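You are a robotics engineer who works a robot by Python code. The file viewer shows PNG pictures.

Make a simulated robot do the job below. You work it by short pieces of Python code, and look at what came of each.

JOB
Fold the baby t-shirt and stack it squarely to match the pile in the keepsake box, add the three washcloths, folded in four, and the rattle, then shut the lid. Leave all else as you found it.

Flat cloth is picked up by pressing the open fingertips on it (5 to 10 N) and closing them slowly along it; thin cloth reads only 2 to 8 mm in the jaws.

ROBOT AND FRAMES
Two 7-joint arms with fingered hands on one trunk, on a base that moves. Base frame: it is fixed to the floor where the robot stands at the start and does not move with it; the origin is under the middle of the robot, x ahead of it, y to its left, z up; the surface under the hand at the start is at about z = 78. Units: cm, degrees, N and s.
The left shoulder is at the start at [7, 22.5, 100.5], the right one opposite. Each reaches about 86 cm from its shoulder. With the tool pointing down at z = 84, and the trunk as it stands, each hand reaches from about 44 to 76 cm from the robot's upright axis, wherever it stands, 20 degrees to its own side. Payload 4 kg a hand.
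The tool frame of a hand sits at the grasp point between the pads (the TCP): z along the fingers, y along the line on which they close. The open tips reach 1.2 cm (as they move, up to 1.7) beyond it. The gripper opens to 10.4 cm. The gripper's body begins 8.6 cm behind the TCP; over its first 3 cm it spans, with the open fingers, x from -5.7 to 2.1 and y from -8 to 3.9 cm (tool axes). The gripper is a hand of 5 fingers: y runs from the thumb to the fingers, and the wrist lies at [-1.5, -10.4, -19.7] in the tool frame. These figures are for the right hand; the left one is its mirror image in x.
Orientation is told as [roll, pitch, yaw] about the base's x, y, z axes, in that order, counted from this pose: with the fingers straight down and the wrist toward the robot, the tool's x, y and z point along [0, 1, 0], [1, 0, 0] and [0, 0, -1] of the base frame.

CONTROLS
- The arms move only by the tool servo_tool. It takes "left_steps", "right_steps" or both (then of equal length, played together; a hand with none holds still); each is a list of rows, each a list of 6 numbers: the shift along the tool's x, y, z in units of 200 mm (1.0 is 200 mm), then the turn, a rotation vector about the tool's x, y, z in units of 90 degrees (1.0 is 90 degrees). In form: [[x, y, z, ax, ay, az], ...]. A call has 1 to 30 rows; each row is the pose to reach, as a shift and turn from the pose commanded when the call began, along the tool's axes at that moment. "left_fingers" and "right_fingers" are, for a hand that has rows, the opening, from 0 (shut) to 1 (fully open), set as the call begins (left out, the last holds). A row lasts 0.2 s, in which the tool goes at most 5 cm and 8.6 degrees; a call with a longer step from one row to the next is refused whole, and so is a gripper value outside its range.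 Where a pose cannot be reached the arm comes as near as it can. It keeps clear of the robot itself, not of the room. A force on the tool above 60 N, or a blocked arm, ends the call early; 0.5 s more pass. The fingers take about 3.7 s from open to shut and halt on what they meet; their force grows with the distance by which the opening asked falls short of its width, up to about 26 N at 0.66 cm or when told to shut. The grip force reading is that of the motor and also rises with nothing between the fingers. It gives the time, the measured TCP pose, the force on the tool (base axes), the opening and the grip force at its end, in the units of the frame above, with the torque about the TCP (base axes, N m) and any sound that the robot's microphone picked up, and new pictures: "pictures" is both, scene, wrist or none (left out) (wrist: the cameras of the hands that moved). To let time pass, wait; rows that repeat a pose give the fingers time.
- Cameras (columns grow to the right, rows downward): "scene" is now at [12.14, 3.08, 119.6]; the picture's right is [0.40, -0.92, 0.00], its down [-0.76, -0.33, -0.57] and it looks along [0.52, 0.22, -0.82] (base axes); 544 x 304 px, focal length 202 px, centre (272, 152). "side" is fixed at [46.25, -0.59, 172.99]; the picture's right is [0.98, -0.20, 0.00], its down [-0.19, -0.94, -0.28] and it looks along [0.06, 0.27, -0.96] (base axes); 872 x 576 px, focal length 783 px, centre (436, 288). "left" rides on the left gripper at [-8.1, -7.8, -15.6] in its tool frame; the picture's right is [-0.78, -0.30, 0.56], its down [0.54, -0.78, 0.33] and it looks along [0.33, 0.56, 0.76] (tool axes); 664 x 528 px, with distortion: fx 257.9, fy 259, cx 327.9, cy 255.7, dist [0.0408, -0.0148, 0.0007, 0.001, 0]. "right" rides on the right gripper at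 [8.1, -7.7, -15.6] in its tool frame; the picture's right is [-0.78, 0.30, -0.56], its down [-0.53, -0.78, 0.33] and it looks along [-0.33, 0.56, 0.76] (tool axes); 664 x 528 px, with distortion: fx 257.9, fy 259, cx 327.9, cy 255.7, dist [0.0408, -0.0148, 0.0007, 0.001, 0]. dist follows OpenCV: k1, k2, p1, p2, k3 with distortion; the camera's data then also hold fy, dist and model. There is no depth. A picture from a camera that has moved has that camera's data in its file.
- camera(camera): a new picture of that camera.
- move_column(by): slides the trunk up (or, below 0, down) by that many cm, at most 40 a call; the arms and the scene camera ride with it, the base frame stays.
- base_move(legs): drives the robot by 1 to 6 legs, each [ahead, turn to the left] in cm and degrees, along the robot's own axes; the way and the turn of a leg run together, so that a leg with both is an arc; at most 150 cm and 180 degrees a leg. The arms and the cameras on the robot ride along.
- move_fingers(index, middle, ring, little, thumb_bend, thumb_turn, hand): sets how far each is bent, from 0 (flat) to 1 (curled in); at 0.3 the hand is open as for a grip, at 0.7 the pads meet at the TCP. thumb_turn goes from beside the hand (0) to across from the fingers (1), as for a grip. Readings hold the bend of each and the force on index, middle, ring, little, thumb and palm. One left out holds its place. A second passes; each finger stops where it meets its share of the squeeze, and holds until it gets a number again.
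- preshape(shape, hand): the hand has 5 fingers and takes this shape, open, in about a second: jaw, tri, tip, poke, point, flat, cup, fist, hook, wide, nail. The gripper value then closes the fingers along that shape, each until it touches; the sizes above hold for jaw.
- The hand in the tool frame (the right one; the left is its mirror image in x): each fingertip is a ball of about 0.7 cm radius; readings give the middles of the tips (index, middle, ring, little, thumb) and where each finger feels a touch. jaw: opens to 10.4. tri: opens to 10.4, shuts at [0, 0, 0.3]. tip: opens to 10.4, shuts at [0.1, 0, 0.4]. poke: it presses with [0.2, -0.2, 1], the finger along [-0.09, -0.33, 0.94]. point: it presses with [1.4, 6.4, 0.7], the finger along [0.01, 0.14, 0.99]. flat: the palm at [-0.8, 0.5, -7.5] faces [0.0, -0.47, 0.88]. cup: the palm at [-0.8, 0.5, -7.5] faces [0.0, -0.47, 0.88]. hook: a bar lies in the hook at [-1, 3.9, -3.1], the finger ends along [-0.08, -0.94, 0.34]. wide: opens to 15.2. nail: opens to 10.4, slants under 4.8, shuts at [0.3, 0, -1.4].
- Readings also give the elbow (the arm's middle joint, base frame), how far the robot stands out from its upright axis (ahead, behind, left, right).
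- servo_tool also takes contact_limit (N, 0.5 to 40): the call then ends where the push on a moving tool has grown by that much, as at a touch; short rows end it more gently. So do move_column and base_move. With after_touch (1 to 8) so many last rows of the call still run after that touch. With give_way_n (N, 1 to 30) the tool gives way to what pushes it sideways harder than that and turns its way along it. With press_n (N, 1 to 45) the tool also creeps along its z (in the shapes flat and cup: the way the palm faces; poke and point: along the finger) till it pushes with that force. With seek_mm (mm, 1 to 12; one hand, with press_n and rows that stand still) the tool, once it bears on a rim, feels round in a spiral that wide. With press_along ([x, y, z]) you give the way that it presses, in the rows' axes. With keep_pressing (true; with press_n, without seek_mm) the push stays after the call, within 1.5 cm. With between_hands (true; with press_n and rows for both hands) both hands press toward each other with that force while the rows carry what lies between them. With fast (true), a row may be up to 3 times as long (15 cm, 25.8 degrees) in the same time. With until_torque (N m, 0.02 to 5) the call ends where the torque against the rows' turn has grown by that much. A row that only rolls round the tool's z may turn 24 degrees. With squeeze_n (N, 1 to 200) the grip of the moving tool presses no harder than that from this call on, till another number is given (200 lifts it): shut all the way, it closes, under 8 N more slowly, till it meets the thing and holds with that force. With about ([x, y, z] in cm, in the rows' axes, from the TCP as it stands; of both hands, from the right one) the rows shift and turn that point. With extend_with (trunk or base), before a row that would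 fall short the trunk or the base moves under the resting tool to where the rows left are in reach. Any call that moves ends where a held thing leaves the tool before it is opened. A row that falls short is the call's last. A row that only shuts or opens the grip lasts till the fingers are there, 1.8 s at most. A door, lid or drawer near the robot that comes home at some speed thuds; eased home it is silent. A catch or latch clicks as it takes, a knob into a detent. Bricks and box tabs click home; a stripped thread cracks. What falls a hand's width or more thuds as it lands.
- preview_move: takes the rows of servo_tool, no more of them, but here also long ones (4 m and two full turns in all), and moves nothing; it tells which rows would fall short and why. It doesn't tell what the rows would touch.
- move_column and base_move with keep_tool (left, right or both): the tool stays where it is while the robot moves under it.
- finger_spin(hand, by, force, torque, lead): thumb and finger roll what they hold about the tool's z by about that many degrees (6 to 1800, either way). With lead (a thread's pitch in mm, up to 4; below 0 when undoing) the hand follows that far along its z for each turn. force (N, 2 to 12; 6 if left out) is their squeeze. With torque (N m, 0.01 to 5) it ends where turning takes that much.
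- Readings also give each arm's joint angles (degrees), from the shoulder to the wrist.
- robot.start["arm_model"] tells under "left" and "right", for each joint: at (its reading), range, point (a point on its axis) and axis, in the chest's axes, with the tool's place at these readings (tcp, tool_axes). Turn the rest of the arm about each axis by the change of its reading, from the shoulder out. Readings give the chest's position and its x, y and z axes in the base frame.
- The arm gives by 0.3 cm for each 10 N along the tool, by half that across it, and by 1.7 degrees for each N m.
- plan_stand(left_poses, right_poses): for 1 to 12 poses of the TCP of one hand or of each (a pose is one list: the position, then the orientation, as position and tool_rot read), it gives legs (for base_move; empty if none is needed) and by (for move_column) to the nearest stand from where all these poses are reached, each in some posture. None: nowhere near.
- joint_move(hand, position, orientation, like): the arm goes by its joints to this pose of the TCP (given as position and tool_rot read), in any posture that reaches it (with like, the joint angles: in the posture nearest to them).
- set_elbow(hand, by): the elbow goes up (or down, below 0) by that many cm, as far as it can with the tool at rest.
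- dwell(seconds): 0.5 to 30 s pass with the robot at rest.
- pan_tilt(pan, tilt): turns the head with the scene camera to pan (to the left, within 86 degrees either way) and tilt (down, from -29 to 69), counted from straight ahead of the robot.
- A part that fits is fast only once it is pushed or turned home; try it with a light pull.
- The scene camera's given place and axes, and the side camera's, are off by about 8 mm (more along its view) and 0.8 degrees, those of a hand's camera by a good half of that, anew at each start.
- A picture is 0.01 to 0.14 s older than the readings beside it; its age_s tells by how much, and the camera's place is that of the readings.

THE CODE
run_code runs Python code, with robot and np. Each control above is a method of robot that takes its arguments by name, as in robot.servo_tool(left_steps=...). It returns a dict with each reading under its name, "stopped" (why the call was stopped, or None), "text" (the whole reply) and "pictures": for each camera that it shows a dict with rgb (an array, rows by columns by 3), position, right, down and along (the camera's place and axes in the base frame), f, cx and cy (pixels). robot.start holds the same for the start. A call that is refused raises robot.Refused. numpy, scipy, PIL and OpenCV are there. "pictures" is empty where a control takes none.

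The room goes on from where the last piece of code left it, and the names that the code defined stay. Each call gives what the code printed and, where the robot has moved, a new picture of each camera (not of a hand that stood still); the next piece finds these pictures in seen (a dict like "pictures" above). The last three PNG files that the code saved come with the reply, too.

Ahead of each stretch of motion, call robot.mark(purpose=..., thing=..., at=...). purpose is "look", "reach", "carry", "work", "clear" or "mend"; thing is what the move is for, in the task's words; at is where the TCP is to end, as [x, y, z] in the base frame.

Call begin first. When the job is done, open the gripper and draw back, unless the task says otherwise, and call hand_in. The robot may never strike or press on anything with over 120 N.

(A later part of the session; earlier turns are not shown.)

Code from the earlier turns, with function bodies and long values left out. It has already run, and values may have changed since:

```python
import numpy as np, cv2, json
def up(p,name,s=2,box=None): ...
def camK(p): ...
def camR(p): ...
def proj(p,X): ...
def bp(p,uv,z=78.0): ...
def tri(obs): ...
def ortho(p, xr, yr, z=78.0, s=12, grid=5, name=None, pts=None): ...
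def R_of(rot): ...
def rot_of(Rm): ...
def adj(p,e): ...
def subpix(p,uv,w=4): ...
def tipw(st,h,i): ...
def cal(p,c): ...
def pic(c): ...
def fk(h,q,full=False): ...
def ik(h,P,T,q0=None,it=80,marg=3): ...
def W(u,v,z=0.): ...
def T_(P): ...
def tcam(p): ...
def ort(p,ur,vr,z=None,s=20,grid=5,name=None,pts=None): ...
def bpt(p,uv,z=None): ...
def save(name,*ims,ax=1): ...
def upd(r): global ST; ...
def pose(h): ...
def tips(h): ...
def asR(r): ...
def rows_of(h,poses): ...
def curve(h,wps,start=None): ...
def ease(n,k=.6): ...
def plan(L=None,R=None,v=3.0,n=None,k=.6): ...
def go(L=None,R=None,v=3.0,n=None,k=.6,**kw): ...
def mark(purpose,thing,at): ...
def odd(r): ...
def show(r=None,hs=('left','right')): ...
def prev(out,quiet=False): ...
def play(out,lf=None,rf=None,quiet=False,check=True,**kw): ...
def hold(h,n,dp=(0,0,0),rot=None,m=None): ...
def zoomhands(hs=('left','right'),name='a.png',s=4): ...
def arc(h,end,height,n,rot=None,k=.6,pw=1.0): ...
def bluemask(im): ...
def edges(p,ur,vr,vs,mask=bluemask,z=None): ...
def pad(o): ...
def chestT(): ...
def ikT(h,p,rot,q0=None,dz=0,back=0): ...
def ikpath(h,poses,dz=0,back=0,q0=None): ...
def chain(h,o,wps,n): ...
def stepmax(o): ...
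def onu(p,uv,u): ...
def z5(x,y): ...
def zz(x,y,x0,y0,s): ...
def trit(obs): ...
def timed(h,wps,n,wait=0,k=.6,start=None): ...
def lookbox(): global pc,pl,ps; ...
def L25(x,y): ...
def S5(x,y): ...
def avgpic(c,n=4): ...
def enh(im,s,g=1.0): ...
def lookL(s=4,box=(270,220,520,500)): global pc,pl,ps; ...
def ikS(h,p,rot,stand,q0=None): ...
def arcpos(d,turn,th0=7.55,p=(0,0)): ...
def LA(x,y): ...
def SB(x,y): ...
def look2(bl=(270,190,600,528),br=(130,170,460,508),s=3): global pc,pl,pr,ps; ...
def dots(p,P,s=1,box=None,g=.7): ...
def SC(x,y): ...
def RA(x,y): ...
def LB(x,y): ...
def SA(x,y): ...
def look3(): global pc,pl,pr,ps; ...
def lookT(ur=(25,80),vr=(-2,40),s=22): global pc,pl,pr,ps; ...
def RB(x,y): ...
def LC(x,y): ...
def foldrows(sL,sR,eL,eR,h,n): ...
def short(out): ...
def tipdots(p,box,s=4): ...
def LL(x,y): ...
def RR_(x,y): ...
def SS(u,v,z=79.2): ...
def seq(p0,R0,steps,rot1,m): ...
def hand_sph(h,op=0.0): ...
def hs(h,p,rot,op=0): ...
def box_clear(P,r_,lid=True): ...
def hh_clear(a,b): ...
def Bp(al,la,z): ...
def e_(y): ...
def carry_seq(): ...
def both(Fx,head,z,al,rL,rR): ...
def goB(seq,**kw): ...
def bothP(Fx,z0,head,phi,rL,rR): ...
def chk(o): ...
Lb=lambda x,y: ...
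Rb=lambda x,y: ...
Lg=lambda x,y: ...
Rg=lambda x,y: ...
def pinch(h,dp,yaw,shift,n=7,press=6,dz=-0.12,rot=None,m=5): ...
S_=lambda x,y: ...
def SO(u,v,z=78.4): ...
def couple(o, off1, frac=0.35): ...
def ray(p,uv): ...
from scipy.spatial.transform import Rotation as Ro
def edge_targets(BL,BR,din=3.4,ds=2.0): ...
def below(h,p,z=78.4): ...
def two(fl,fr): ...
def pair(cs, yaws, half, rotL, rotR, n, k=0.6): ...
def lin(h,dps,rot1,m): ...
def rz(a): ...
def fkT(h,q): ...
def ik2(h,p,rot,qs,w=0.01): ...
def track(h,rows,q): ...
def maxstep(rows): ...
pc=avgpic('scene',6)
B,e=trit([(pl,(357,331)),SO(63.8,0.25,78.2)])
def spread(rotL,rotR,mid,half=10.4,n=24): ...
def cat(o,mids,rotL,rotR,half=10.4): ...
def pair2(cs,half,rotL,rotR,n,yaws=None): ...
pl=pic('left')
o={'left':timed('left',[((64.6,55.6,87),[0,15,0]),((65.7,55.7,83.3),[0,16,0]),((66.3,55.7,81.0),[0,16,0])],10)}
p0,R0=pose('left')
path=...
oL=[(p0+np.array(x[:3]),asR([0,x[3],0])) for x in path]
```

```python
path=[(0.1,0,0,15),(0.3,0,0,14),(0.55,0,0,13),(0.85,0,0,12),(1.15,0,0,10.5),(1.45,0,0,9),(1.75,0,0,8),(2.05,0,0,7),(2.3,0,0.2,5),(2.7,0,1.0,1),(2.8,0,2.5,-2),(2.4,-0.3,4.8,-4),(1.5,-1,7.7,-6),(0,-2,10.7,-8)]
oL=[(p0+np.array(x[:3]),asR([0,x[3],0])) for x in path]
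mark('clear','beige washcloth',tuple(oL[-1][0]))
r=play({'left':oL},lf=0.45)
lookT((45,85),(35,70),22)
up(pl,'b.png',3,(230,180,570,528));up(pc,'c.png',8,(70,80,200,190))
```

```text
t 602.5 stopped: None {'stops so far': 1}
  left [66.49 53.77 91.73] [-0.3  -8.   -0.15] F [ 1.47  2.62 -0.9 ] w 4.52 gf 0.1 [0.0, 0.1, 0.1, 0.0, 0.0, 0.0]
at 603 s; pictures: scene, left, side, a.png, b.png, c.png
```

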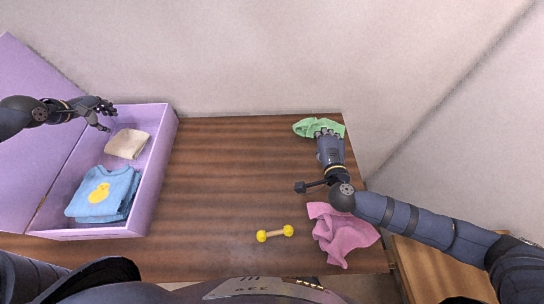

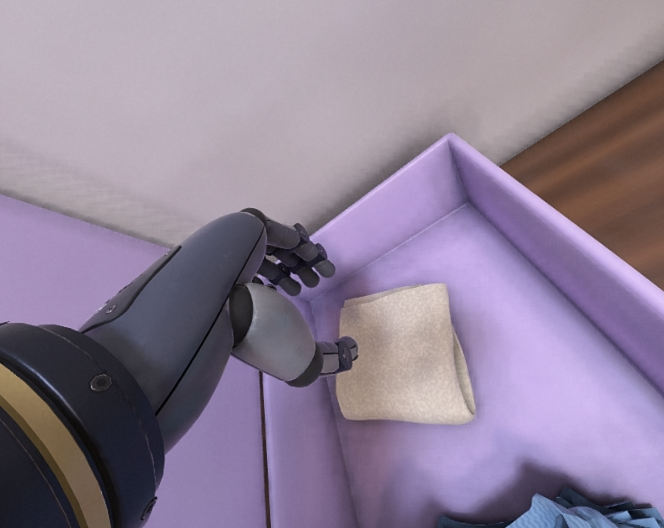

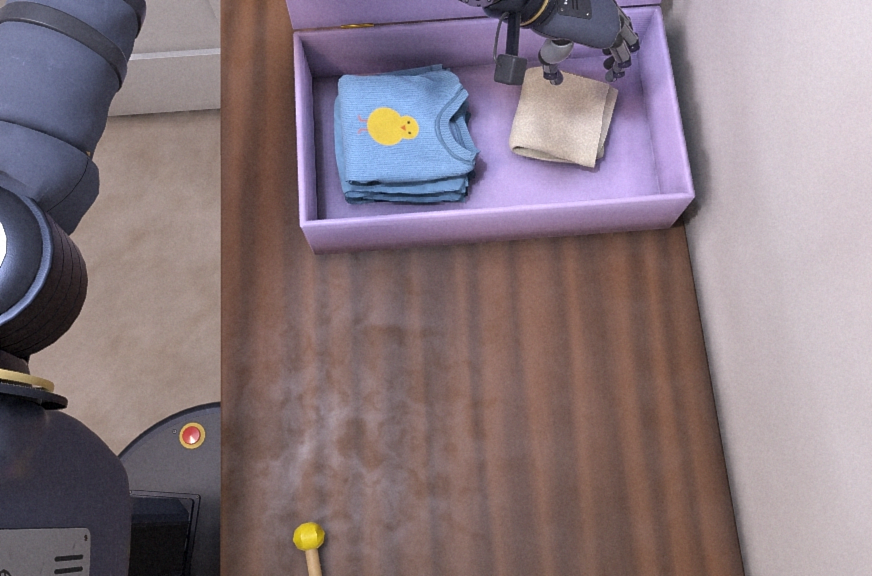

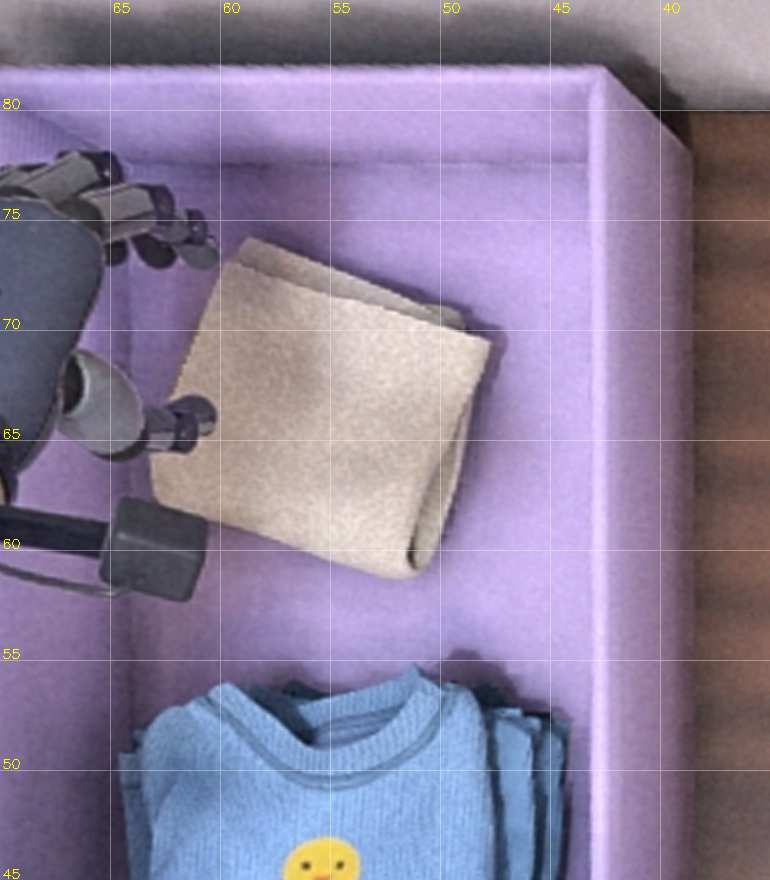

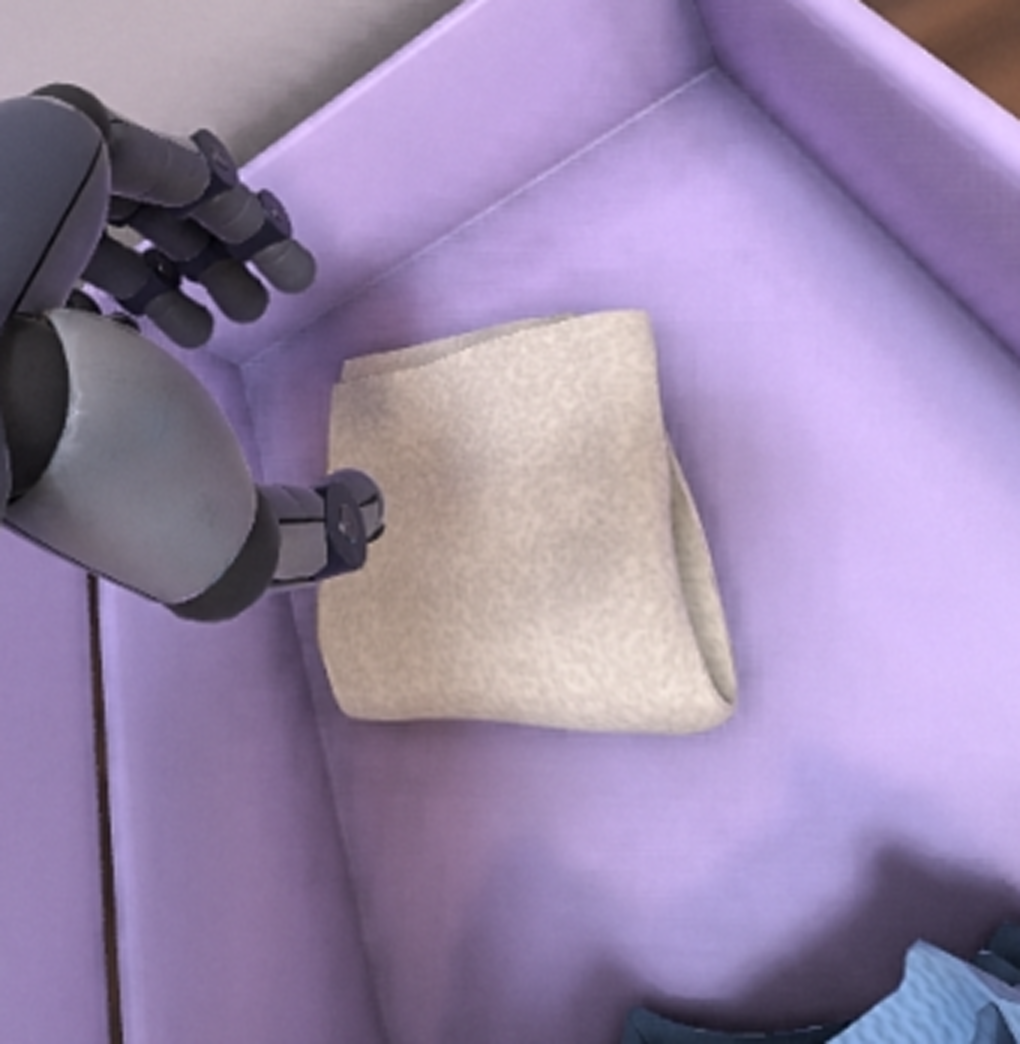

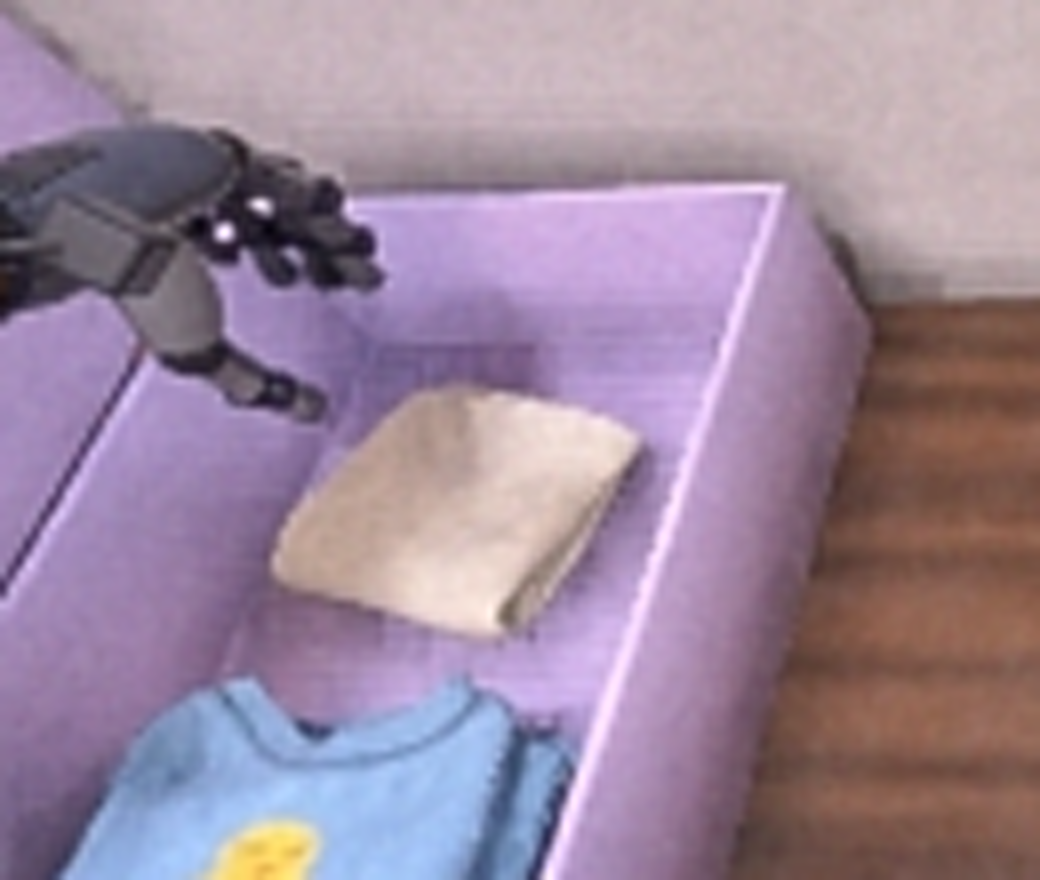

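```python
print('open corner',trit([(pl,(341,308)),SO(73.0,59.6,78.2)]))
print('tube end',trit([(pl,(445,284)),SO(69.4,47.6,78.2),(pc,(150,134.6))]))
print('closed',trit([(pl,(470,420)),SO(59.0,51.2,78.2),(pc,(133,158.8))]))
print('floor corner',trit([(pl,(468,203)),SO(77.6,43.3,78.2)]), bpt(pl,(468,203),79),bpt(pl,(468,203),79.5))
pr=avgpic('right',6);pc=avgpic('scene',6)
up(pr,'a.png',8,(210,245,350,365));up(pc,'b.png',14,(285,108,355,148))
g1=np.array([[64.95,-13.0,83.3],[65.25,-27.6,79.3],[72,-17,84.8],[70.3,-29.7,80.6]])
print(proj(tcam(pr),g1),proj(tcam(pc),g1))
```

```text
open corner (array([72.17, 58.02, 81.29]), [[1.4, -0.1], [0.2, -1.3]])
tube end (array([68.95, 46.65, 80.72]), [[1.7, -0.3], [1.2, -1.3], [-0.1, 0.3]])
closed (array([58.83, 50.61, 79.68]), [[1.7, -4.0], [0.2, -0.9], [-0.6, 0.6]])
floor corner (array([75.48, 41.08, 82.39]), [[-8.1, -3.0], [-5.0, 4.5]]) [77.17 40.02 79.  ] [76.79 40.13 79.5 ]
[[269.48 286.97]
 [351.6  370.17]
 [305.37 268.48]
 [359.86 342.51]] [[306.59 133.65]
 [342.49 138.05]
 [315.1  116.22]
 [345.79 125.64]]
at 603 s; pictures: a.png, b.png
```

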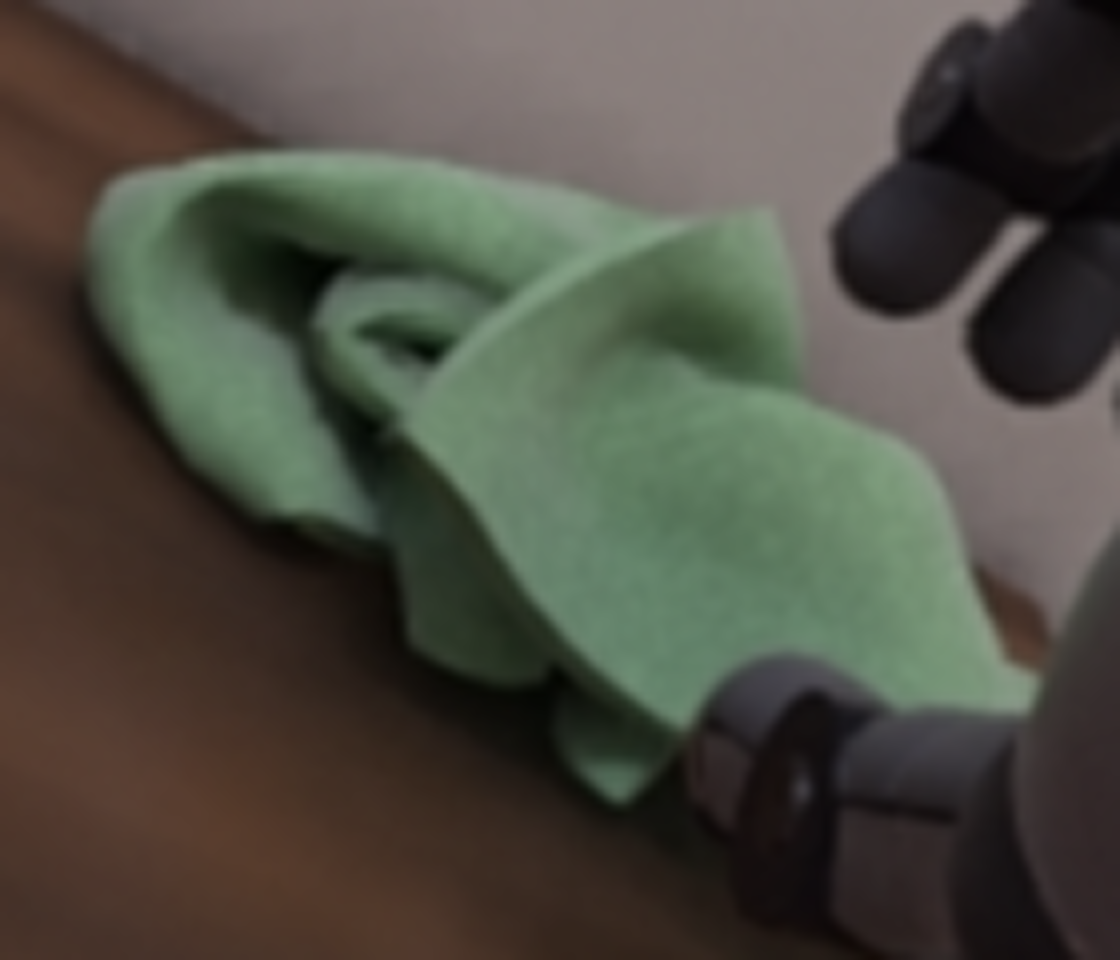

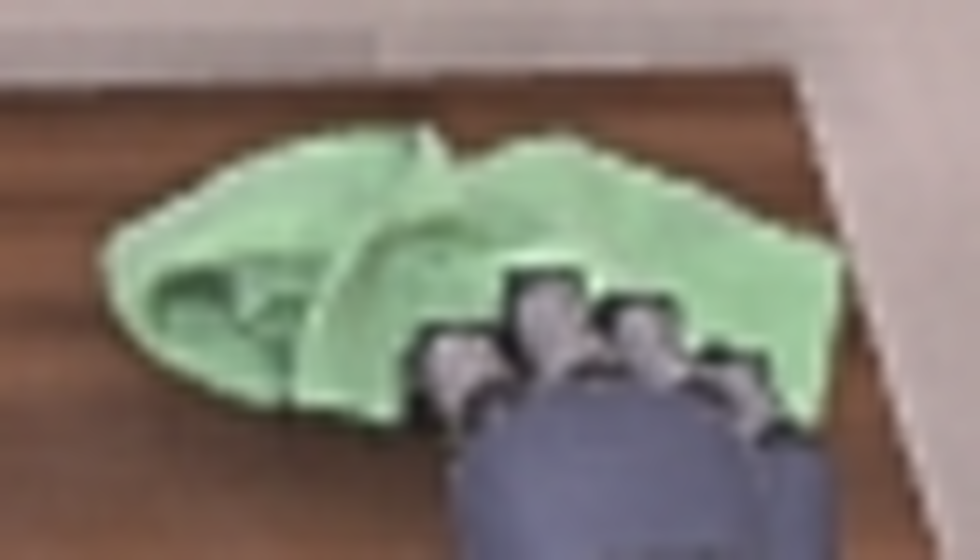

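```python
g1,e=trit([(pr,(259.6,298.3)),(pc,(306.2,136.8))]);print('g1',g1,e)
g2,e=trit([(pr,(306.3,271)),(pc,(315.3,116.8))]);print('g2',g2,e)
print('mid',trit([(pr,(277,280)),(pc,(310,125))]))
print('lower tip',trit([(pr,(287.5,345)),(pc,(313,139))]))
pr_green0=pr
p,Rm=pose('right');print(np.round(Rm.T@(g1-p),1))
```

```text
g1 [ 64.54 -12.9   81.91] [[0.8, 0.5], [-0.3, 0.0]]
g2 [ 71.81 -17.16  84.64] [[-0.6, -0.4], [0.2, 0.1]]
mid (array([ 69.88, -14.77,  82.29]), [[2.5, 1.5], [-0.9, -0.0]])
lower tip (array([ 64.64, -17.14,  79.22]), [[-7.4, -8.9], [2.9, 1.4]])
[2.1 1.5 9.5]
at 603 s; pictures: none, as the robot has not moved
```

```python
rotG=[0,-46,-35];Gg=np.array([65.9,-14.7,82.2]);pre=Gg-5.5*np.r_[e_(-40)[:2],0]+[0,0,0.3]
n=16
oR=timed('right',[((59.5,-13,85.5),[0,-45,-18]),(pre,rotG)],n)
oL=timed('left',[((63,46,98),[-5,-8,-3]),((58,33,99),[-15,-8,-8]),((55,22,96),[-28,-8,-12])],n)
o=two(oL,oR);chk(o);print(short(o),maxstep(oL),maxstep(oR),pre)
print(track('right',oR,np.array(r['right_joint angles']))[[0,5,10,15]].round())
assert short(o)=='OK'
mark('reach','green washcloth',tuple(pre))
r=play(o,rf=0.27)
print(r['right_joint angles'],T_(np.array(r['right_elbow'])))
lookT((45,85),(-3,35),12)
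up(pr,'b.png',5,(230,220,410,400));up(pc,'c.png',10,(270,100,370,170));up(pl,'a.png',5,(330,60,560,260))
```

```text
hh 15.4 box [np.float64(6.6), np.float64(16.6)]
OK (np.float64(3.090793105237874), np.float64(3.0453378050770703)) (np.float64(2.8606187786251533), np.float64(0.6584364150460421)) [ 61.69 -11.16  82.5 ]
[[ 30.  40. -75. 115. -42. -63.  91.]
 [ 28.  30. -74. 107. -47. -74.  91.]
 [ 27.  16. -72.  93. -52. -86.  93.]
 [ 28.   7. -71.  80. -55. -92.  96.]]
t 606.2 stopped: None {'stops so far': 1}
  left [55.01 21.87 96.  ] [-27.8   -8.1  -12.05] F [0.48 1.68 0.  ] w 4.54 gf 0.1 [0.0, 0.1, 0.1, 0.0, 0.0, 0.0]
  right [ 61.68 -11.15  82.55] [  0.3  -45.7  -35.45] F [ 1.55 -0.3  -1.2 ] w 2.69 gf 0.1 [0.0, 0.1, 0.0, 0.0, 0.0, 0.0]
[27.0, 6.6, -69.9, 80.2, -55.0, -91.3, 95.7] [ 25.63 -25.15  93.5 ]
at 606 s; pictures: scene, right, left, side, b.png, c.png, a.png
```

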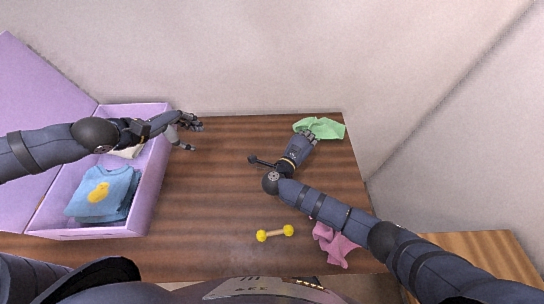

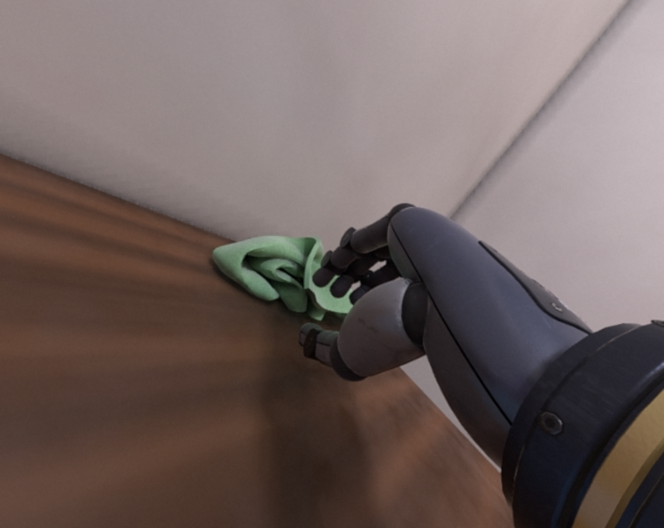

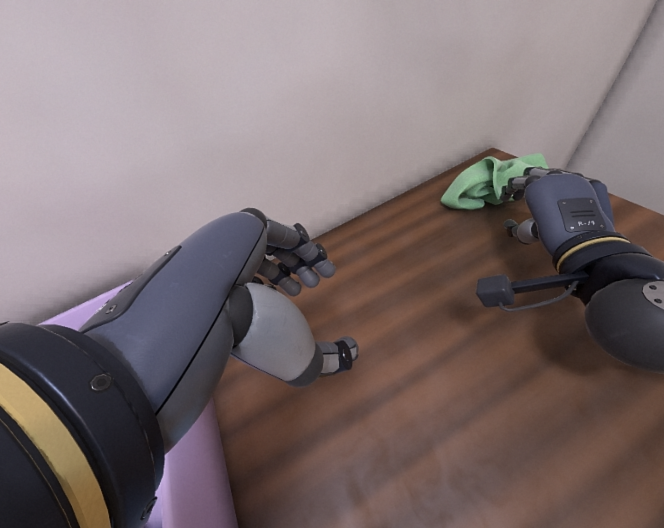

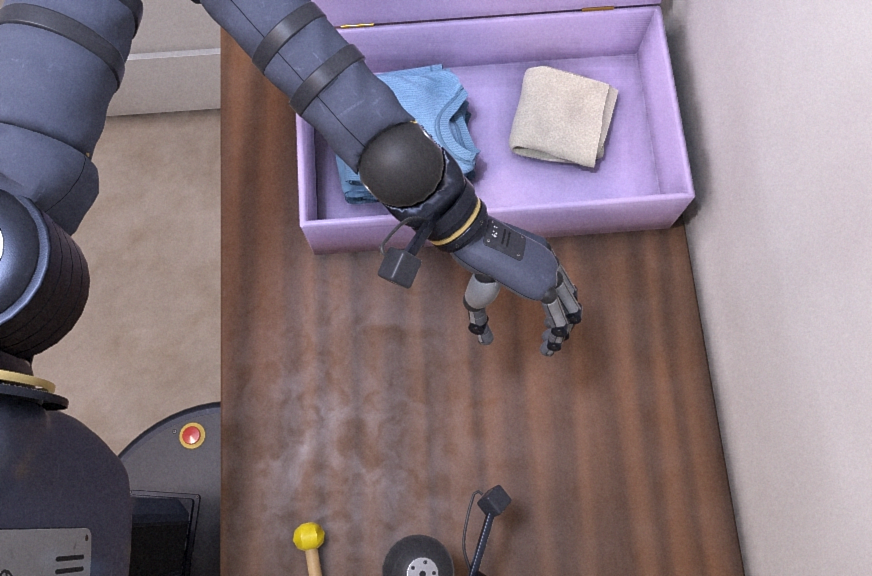

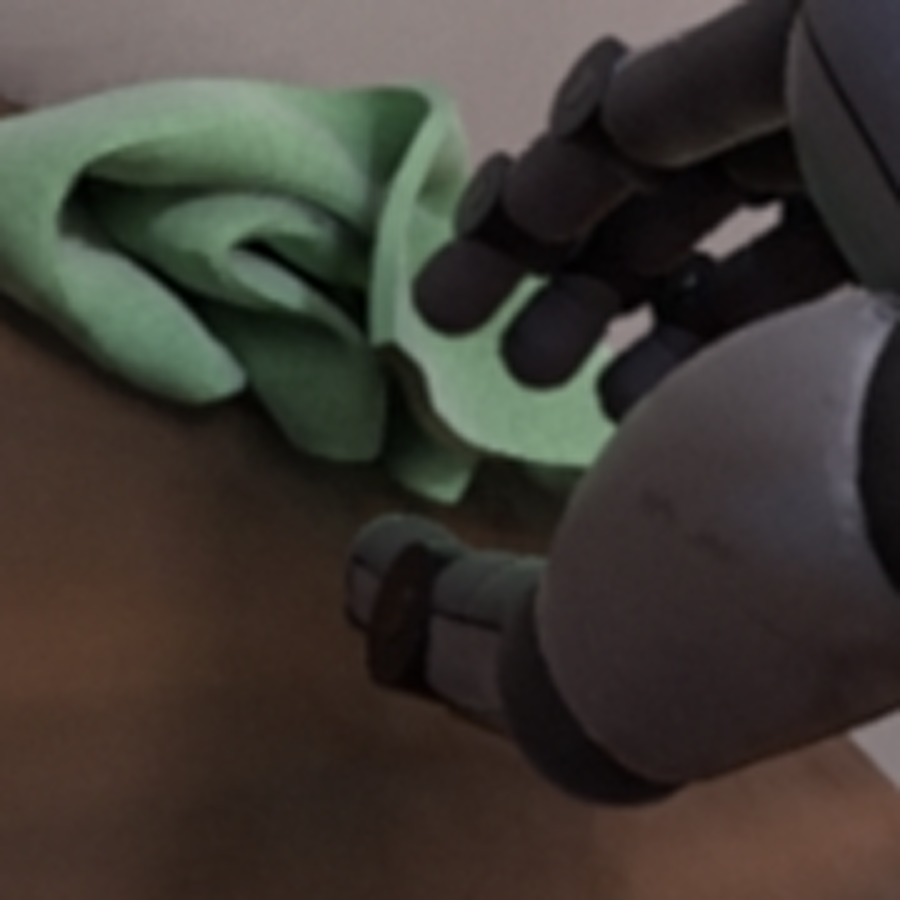

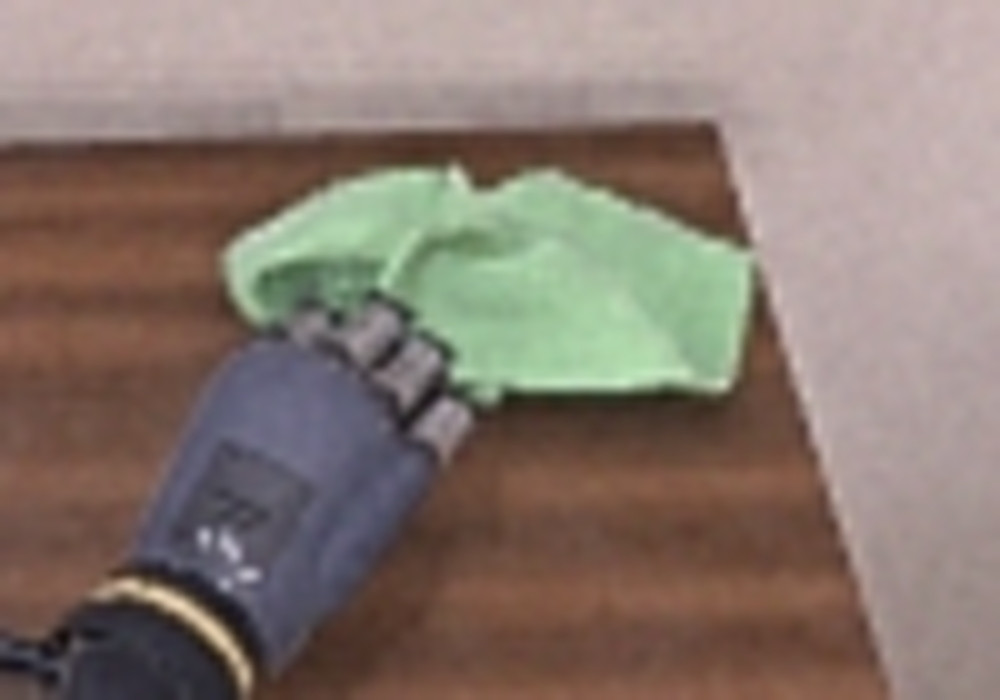

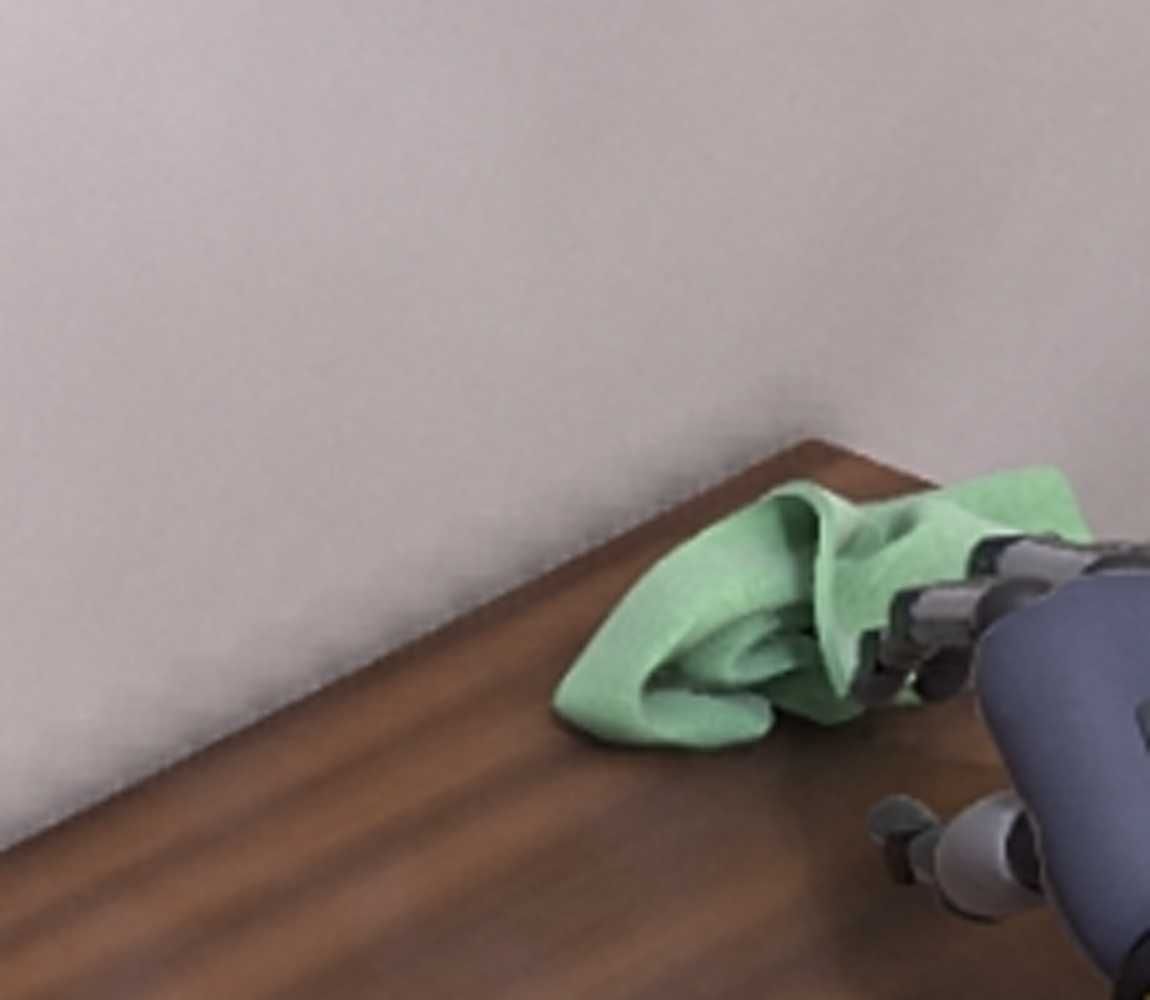

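```python
g1,e=trit([(pr,(306.5,288.5)),(pr_green0,(259.6,298.3)),(pl,(498.4,199.5))]);print('g1',g1,e)
ga,e=trit([(pr,(325,310)),(pr_green0,(281,327))]);print('edge a',ga,e)
gb,e=trit([(pr,(308,262)),(pr_green0,(275,281)),(pl,(494.5,178))]);print('edge b',gb,e)
print('lower',trit([(pr,(321,320)),(pr_green0,(287.5,345))]))
print('fold',trit([(pr,(302,311)),(pr_green0,(270,328)),(pl,(496,204))]))
print(tips('right'))
```

```text
g1 [ 65.19 -12.93  81.54] [[-2.0, -0.4], [-0.5, 0.1], [1.4, -0.5]]
edge a [ 64.23 -16.4   80.41] [[0.1, -0.4], [-0.2, 0.3]]
edge b [ 67.71 -14.01  83.2 ] [[-1.0, -2.8], [3.1, -0.4], [-0.1, 2.9]]
lower (array([ 65.05, -18.68,  78.47]), [[-0.1, 0.5], [0.2, -0.4]])
fold (array([ 66.68, -16.27,  78.17]), [[-5.4, -0.9], [-1.3, -0.2], [4.4, -1.4]])
[[ 63.45 -11.69  83.76]
 [ 62.54 -13.09  83.74]
 [ 61.33 -14.28  84.06]
 [ 59.85 -15.09  85.08]
 [ 60.66 -10.42  80.83]]
at 606 s; pictures: none, as the robot has not moved
```

```python
R1=asR([0,-52,-35]);R1=R1@Ro.from_rotvec([0,0,np.radians(14)]).as_matrix()
if R1[2,0]<0: R1=asR([0,-52,-35])@Ro.from_rotvec([0,0,np.radians(-14)]).as_matrix()
print(R1.round(2),rot_of(R1))
p,Rm=pose('right');th=Rm.T@(tips('right')[4]-p);print(th)
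T1=np.array([64.4,-12.8,80.1]);T2=np.array([66.3,-14.4,80.6])
oR=timed('right',[(T1-R1@th,list(rot_of(R1))),(T2-R1@th,list(rot_of(R1)))],8)
print(short({'right':oR}),oR[-1][0])
Q=track('right',oR,np.array(r['right_joint angles']));t,Rt,el,wr=fkT('right',Q[-1]);print(Q[-1].round(),el,wr)
```

```text
[[ 0.68  0.35  0.65]
 [ 0.71 -0.54 -0.45]
 [ 0.19  0.76 -0.62]] [ 17.2  -49.87 -57.05]
[-0.   -2.11  0.3 ]
OK [ 66.85 -15.41  82.4 ]
[ 31.   2. -66.  63. -58. -90. 114.] [ 28.28 -23.    94.78] [49.44 -1.91 86.27]
at 606 s; pictures: scene, side
```

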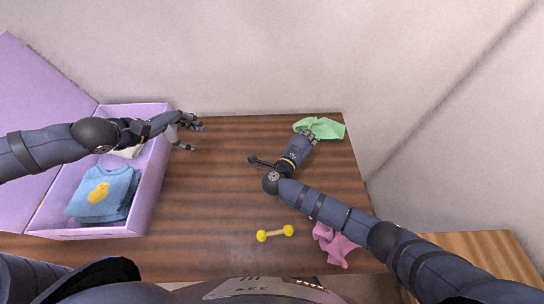

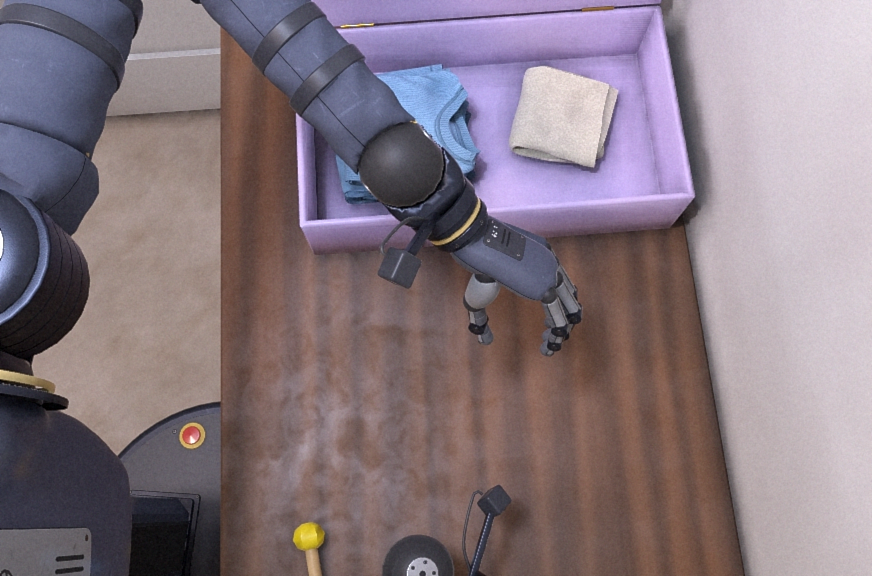

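```python
mark('reach','green washcloth',tuple(oR[-1][0]))
r=play({'right':oR})
pr=pic('right');pl=pic('left');pc=pic('scene')
up(pr,'b.png',5,(230,220,410,400));up(pl,'a.png',6,(420,120,580,240))
```

```text
t 608.1 stopped: None {'stops so far': 1}
  right [ 66.83 -15.43  82.44] [ 17.3  -50.1  -56.95] F [ 0.35  1.16 -1.4 ] w 2.69 gf 0.0 [0.1, 0.1, 0.0, 0.0, 0.0, 0.0]
at 609 s; pictures: scene, right, side, b.png, a.png
```

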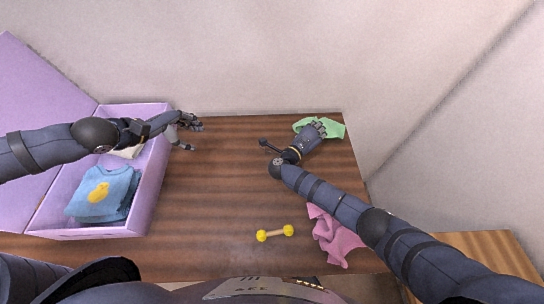

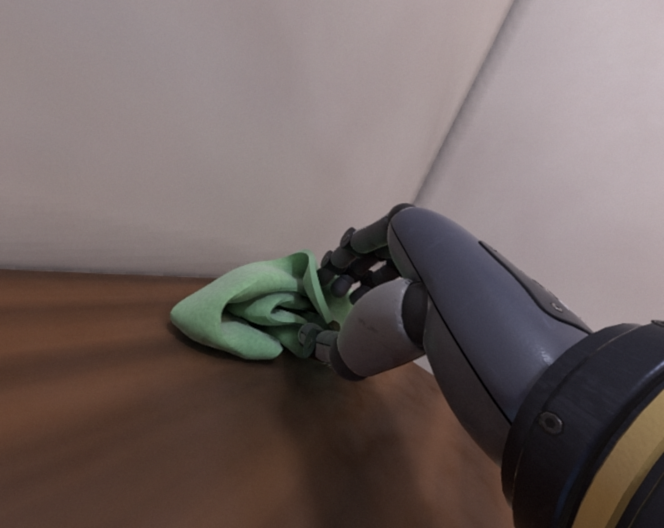

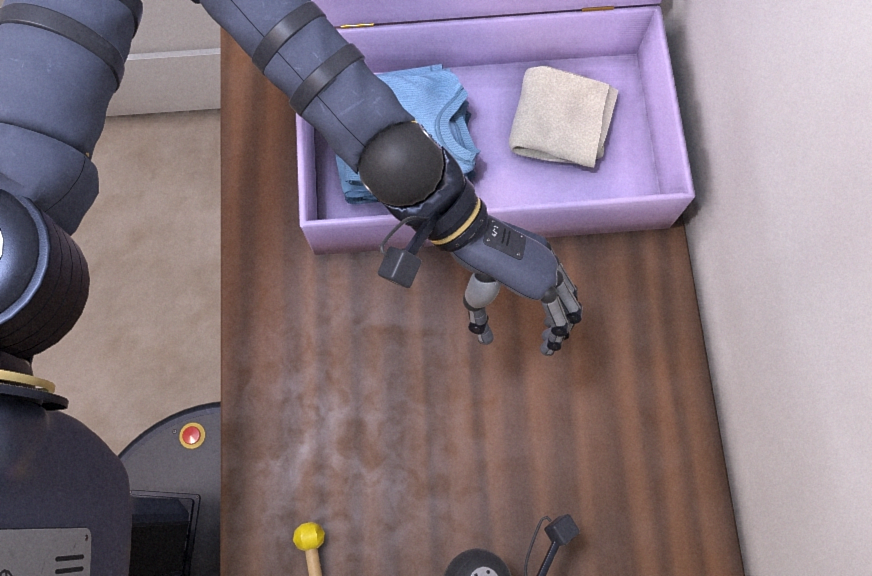

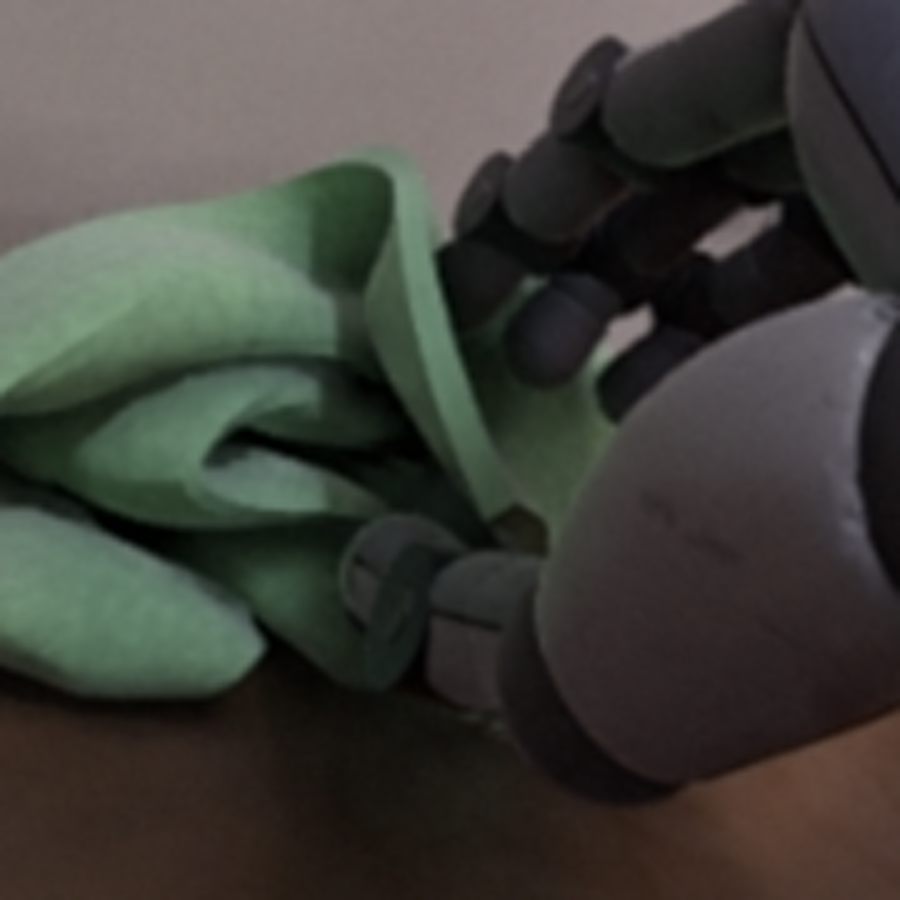

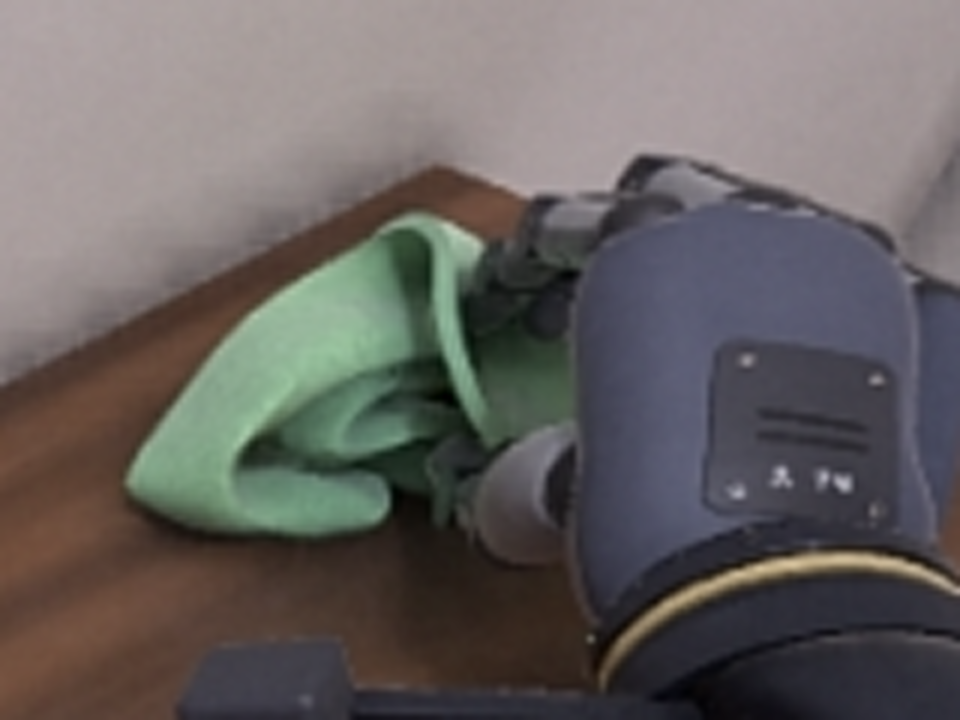

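```python
mark('work','green washcloth',(66.3,-15,83.2))
r=play({'right':hold('right',7,(-0.5,0.45,0.6),m=5)},rf=0)
pr0=pic('right')
r=play({'right':timed('right',[((64.5,-13.5,88.5),[10,-40,-40])],5)})
print(tips('right')[[0,1,2,4]])
pr=pic('right');pl=pic('left');pc=pic('scene')
save('b.png',dots(pr0,B[None]*0,4,(230,220,400,400)),dots(pr,B[None]*0,4,(230,240,400,420)));up(pl,'a.png',6,(420,90,600,240))
```

```text
t 610.5 stopped: None {'stops so far': 1}
  right [ 66.34 -15.    82.98] [ 17.3  -50.1  -56.95] F [ 1.03  1.35 -0.2 ] w 0.0 gf 25.9 [0.1, 0.0, 0.0, 0.1, 0.0, 0.0]
t 613.1 stopped: None {'stops so far': 1}
  right [ 64.57 -13.53  88.44] [  9.8  -40.4  -40.05] F [ 2.33  0.71 -2.9 ] w 0.0 gf 26.1 [0.0, 0.0, 0.0, 0.0, 0.1, 0.1]
[[ 65.25 -13.1   88.33]
 [ 64.72 -14.53  88.28]
 [ 63.15 -15.87  87.95]
 [ 64.23 -13.22  87.56]]
at 613 s; pictures: scene, right, side, b.png, a.png
```

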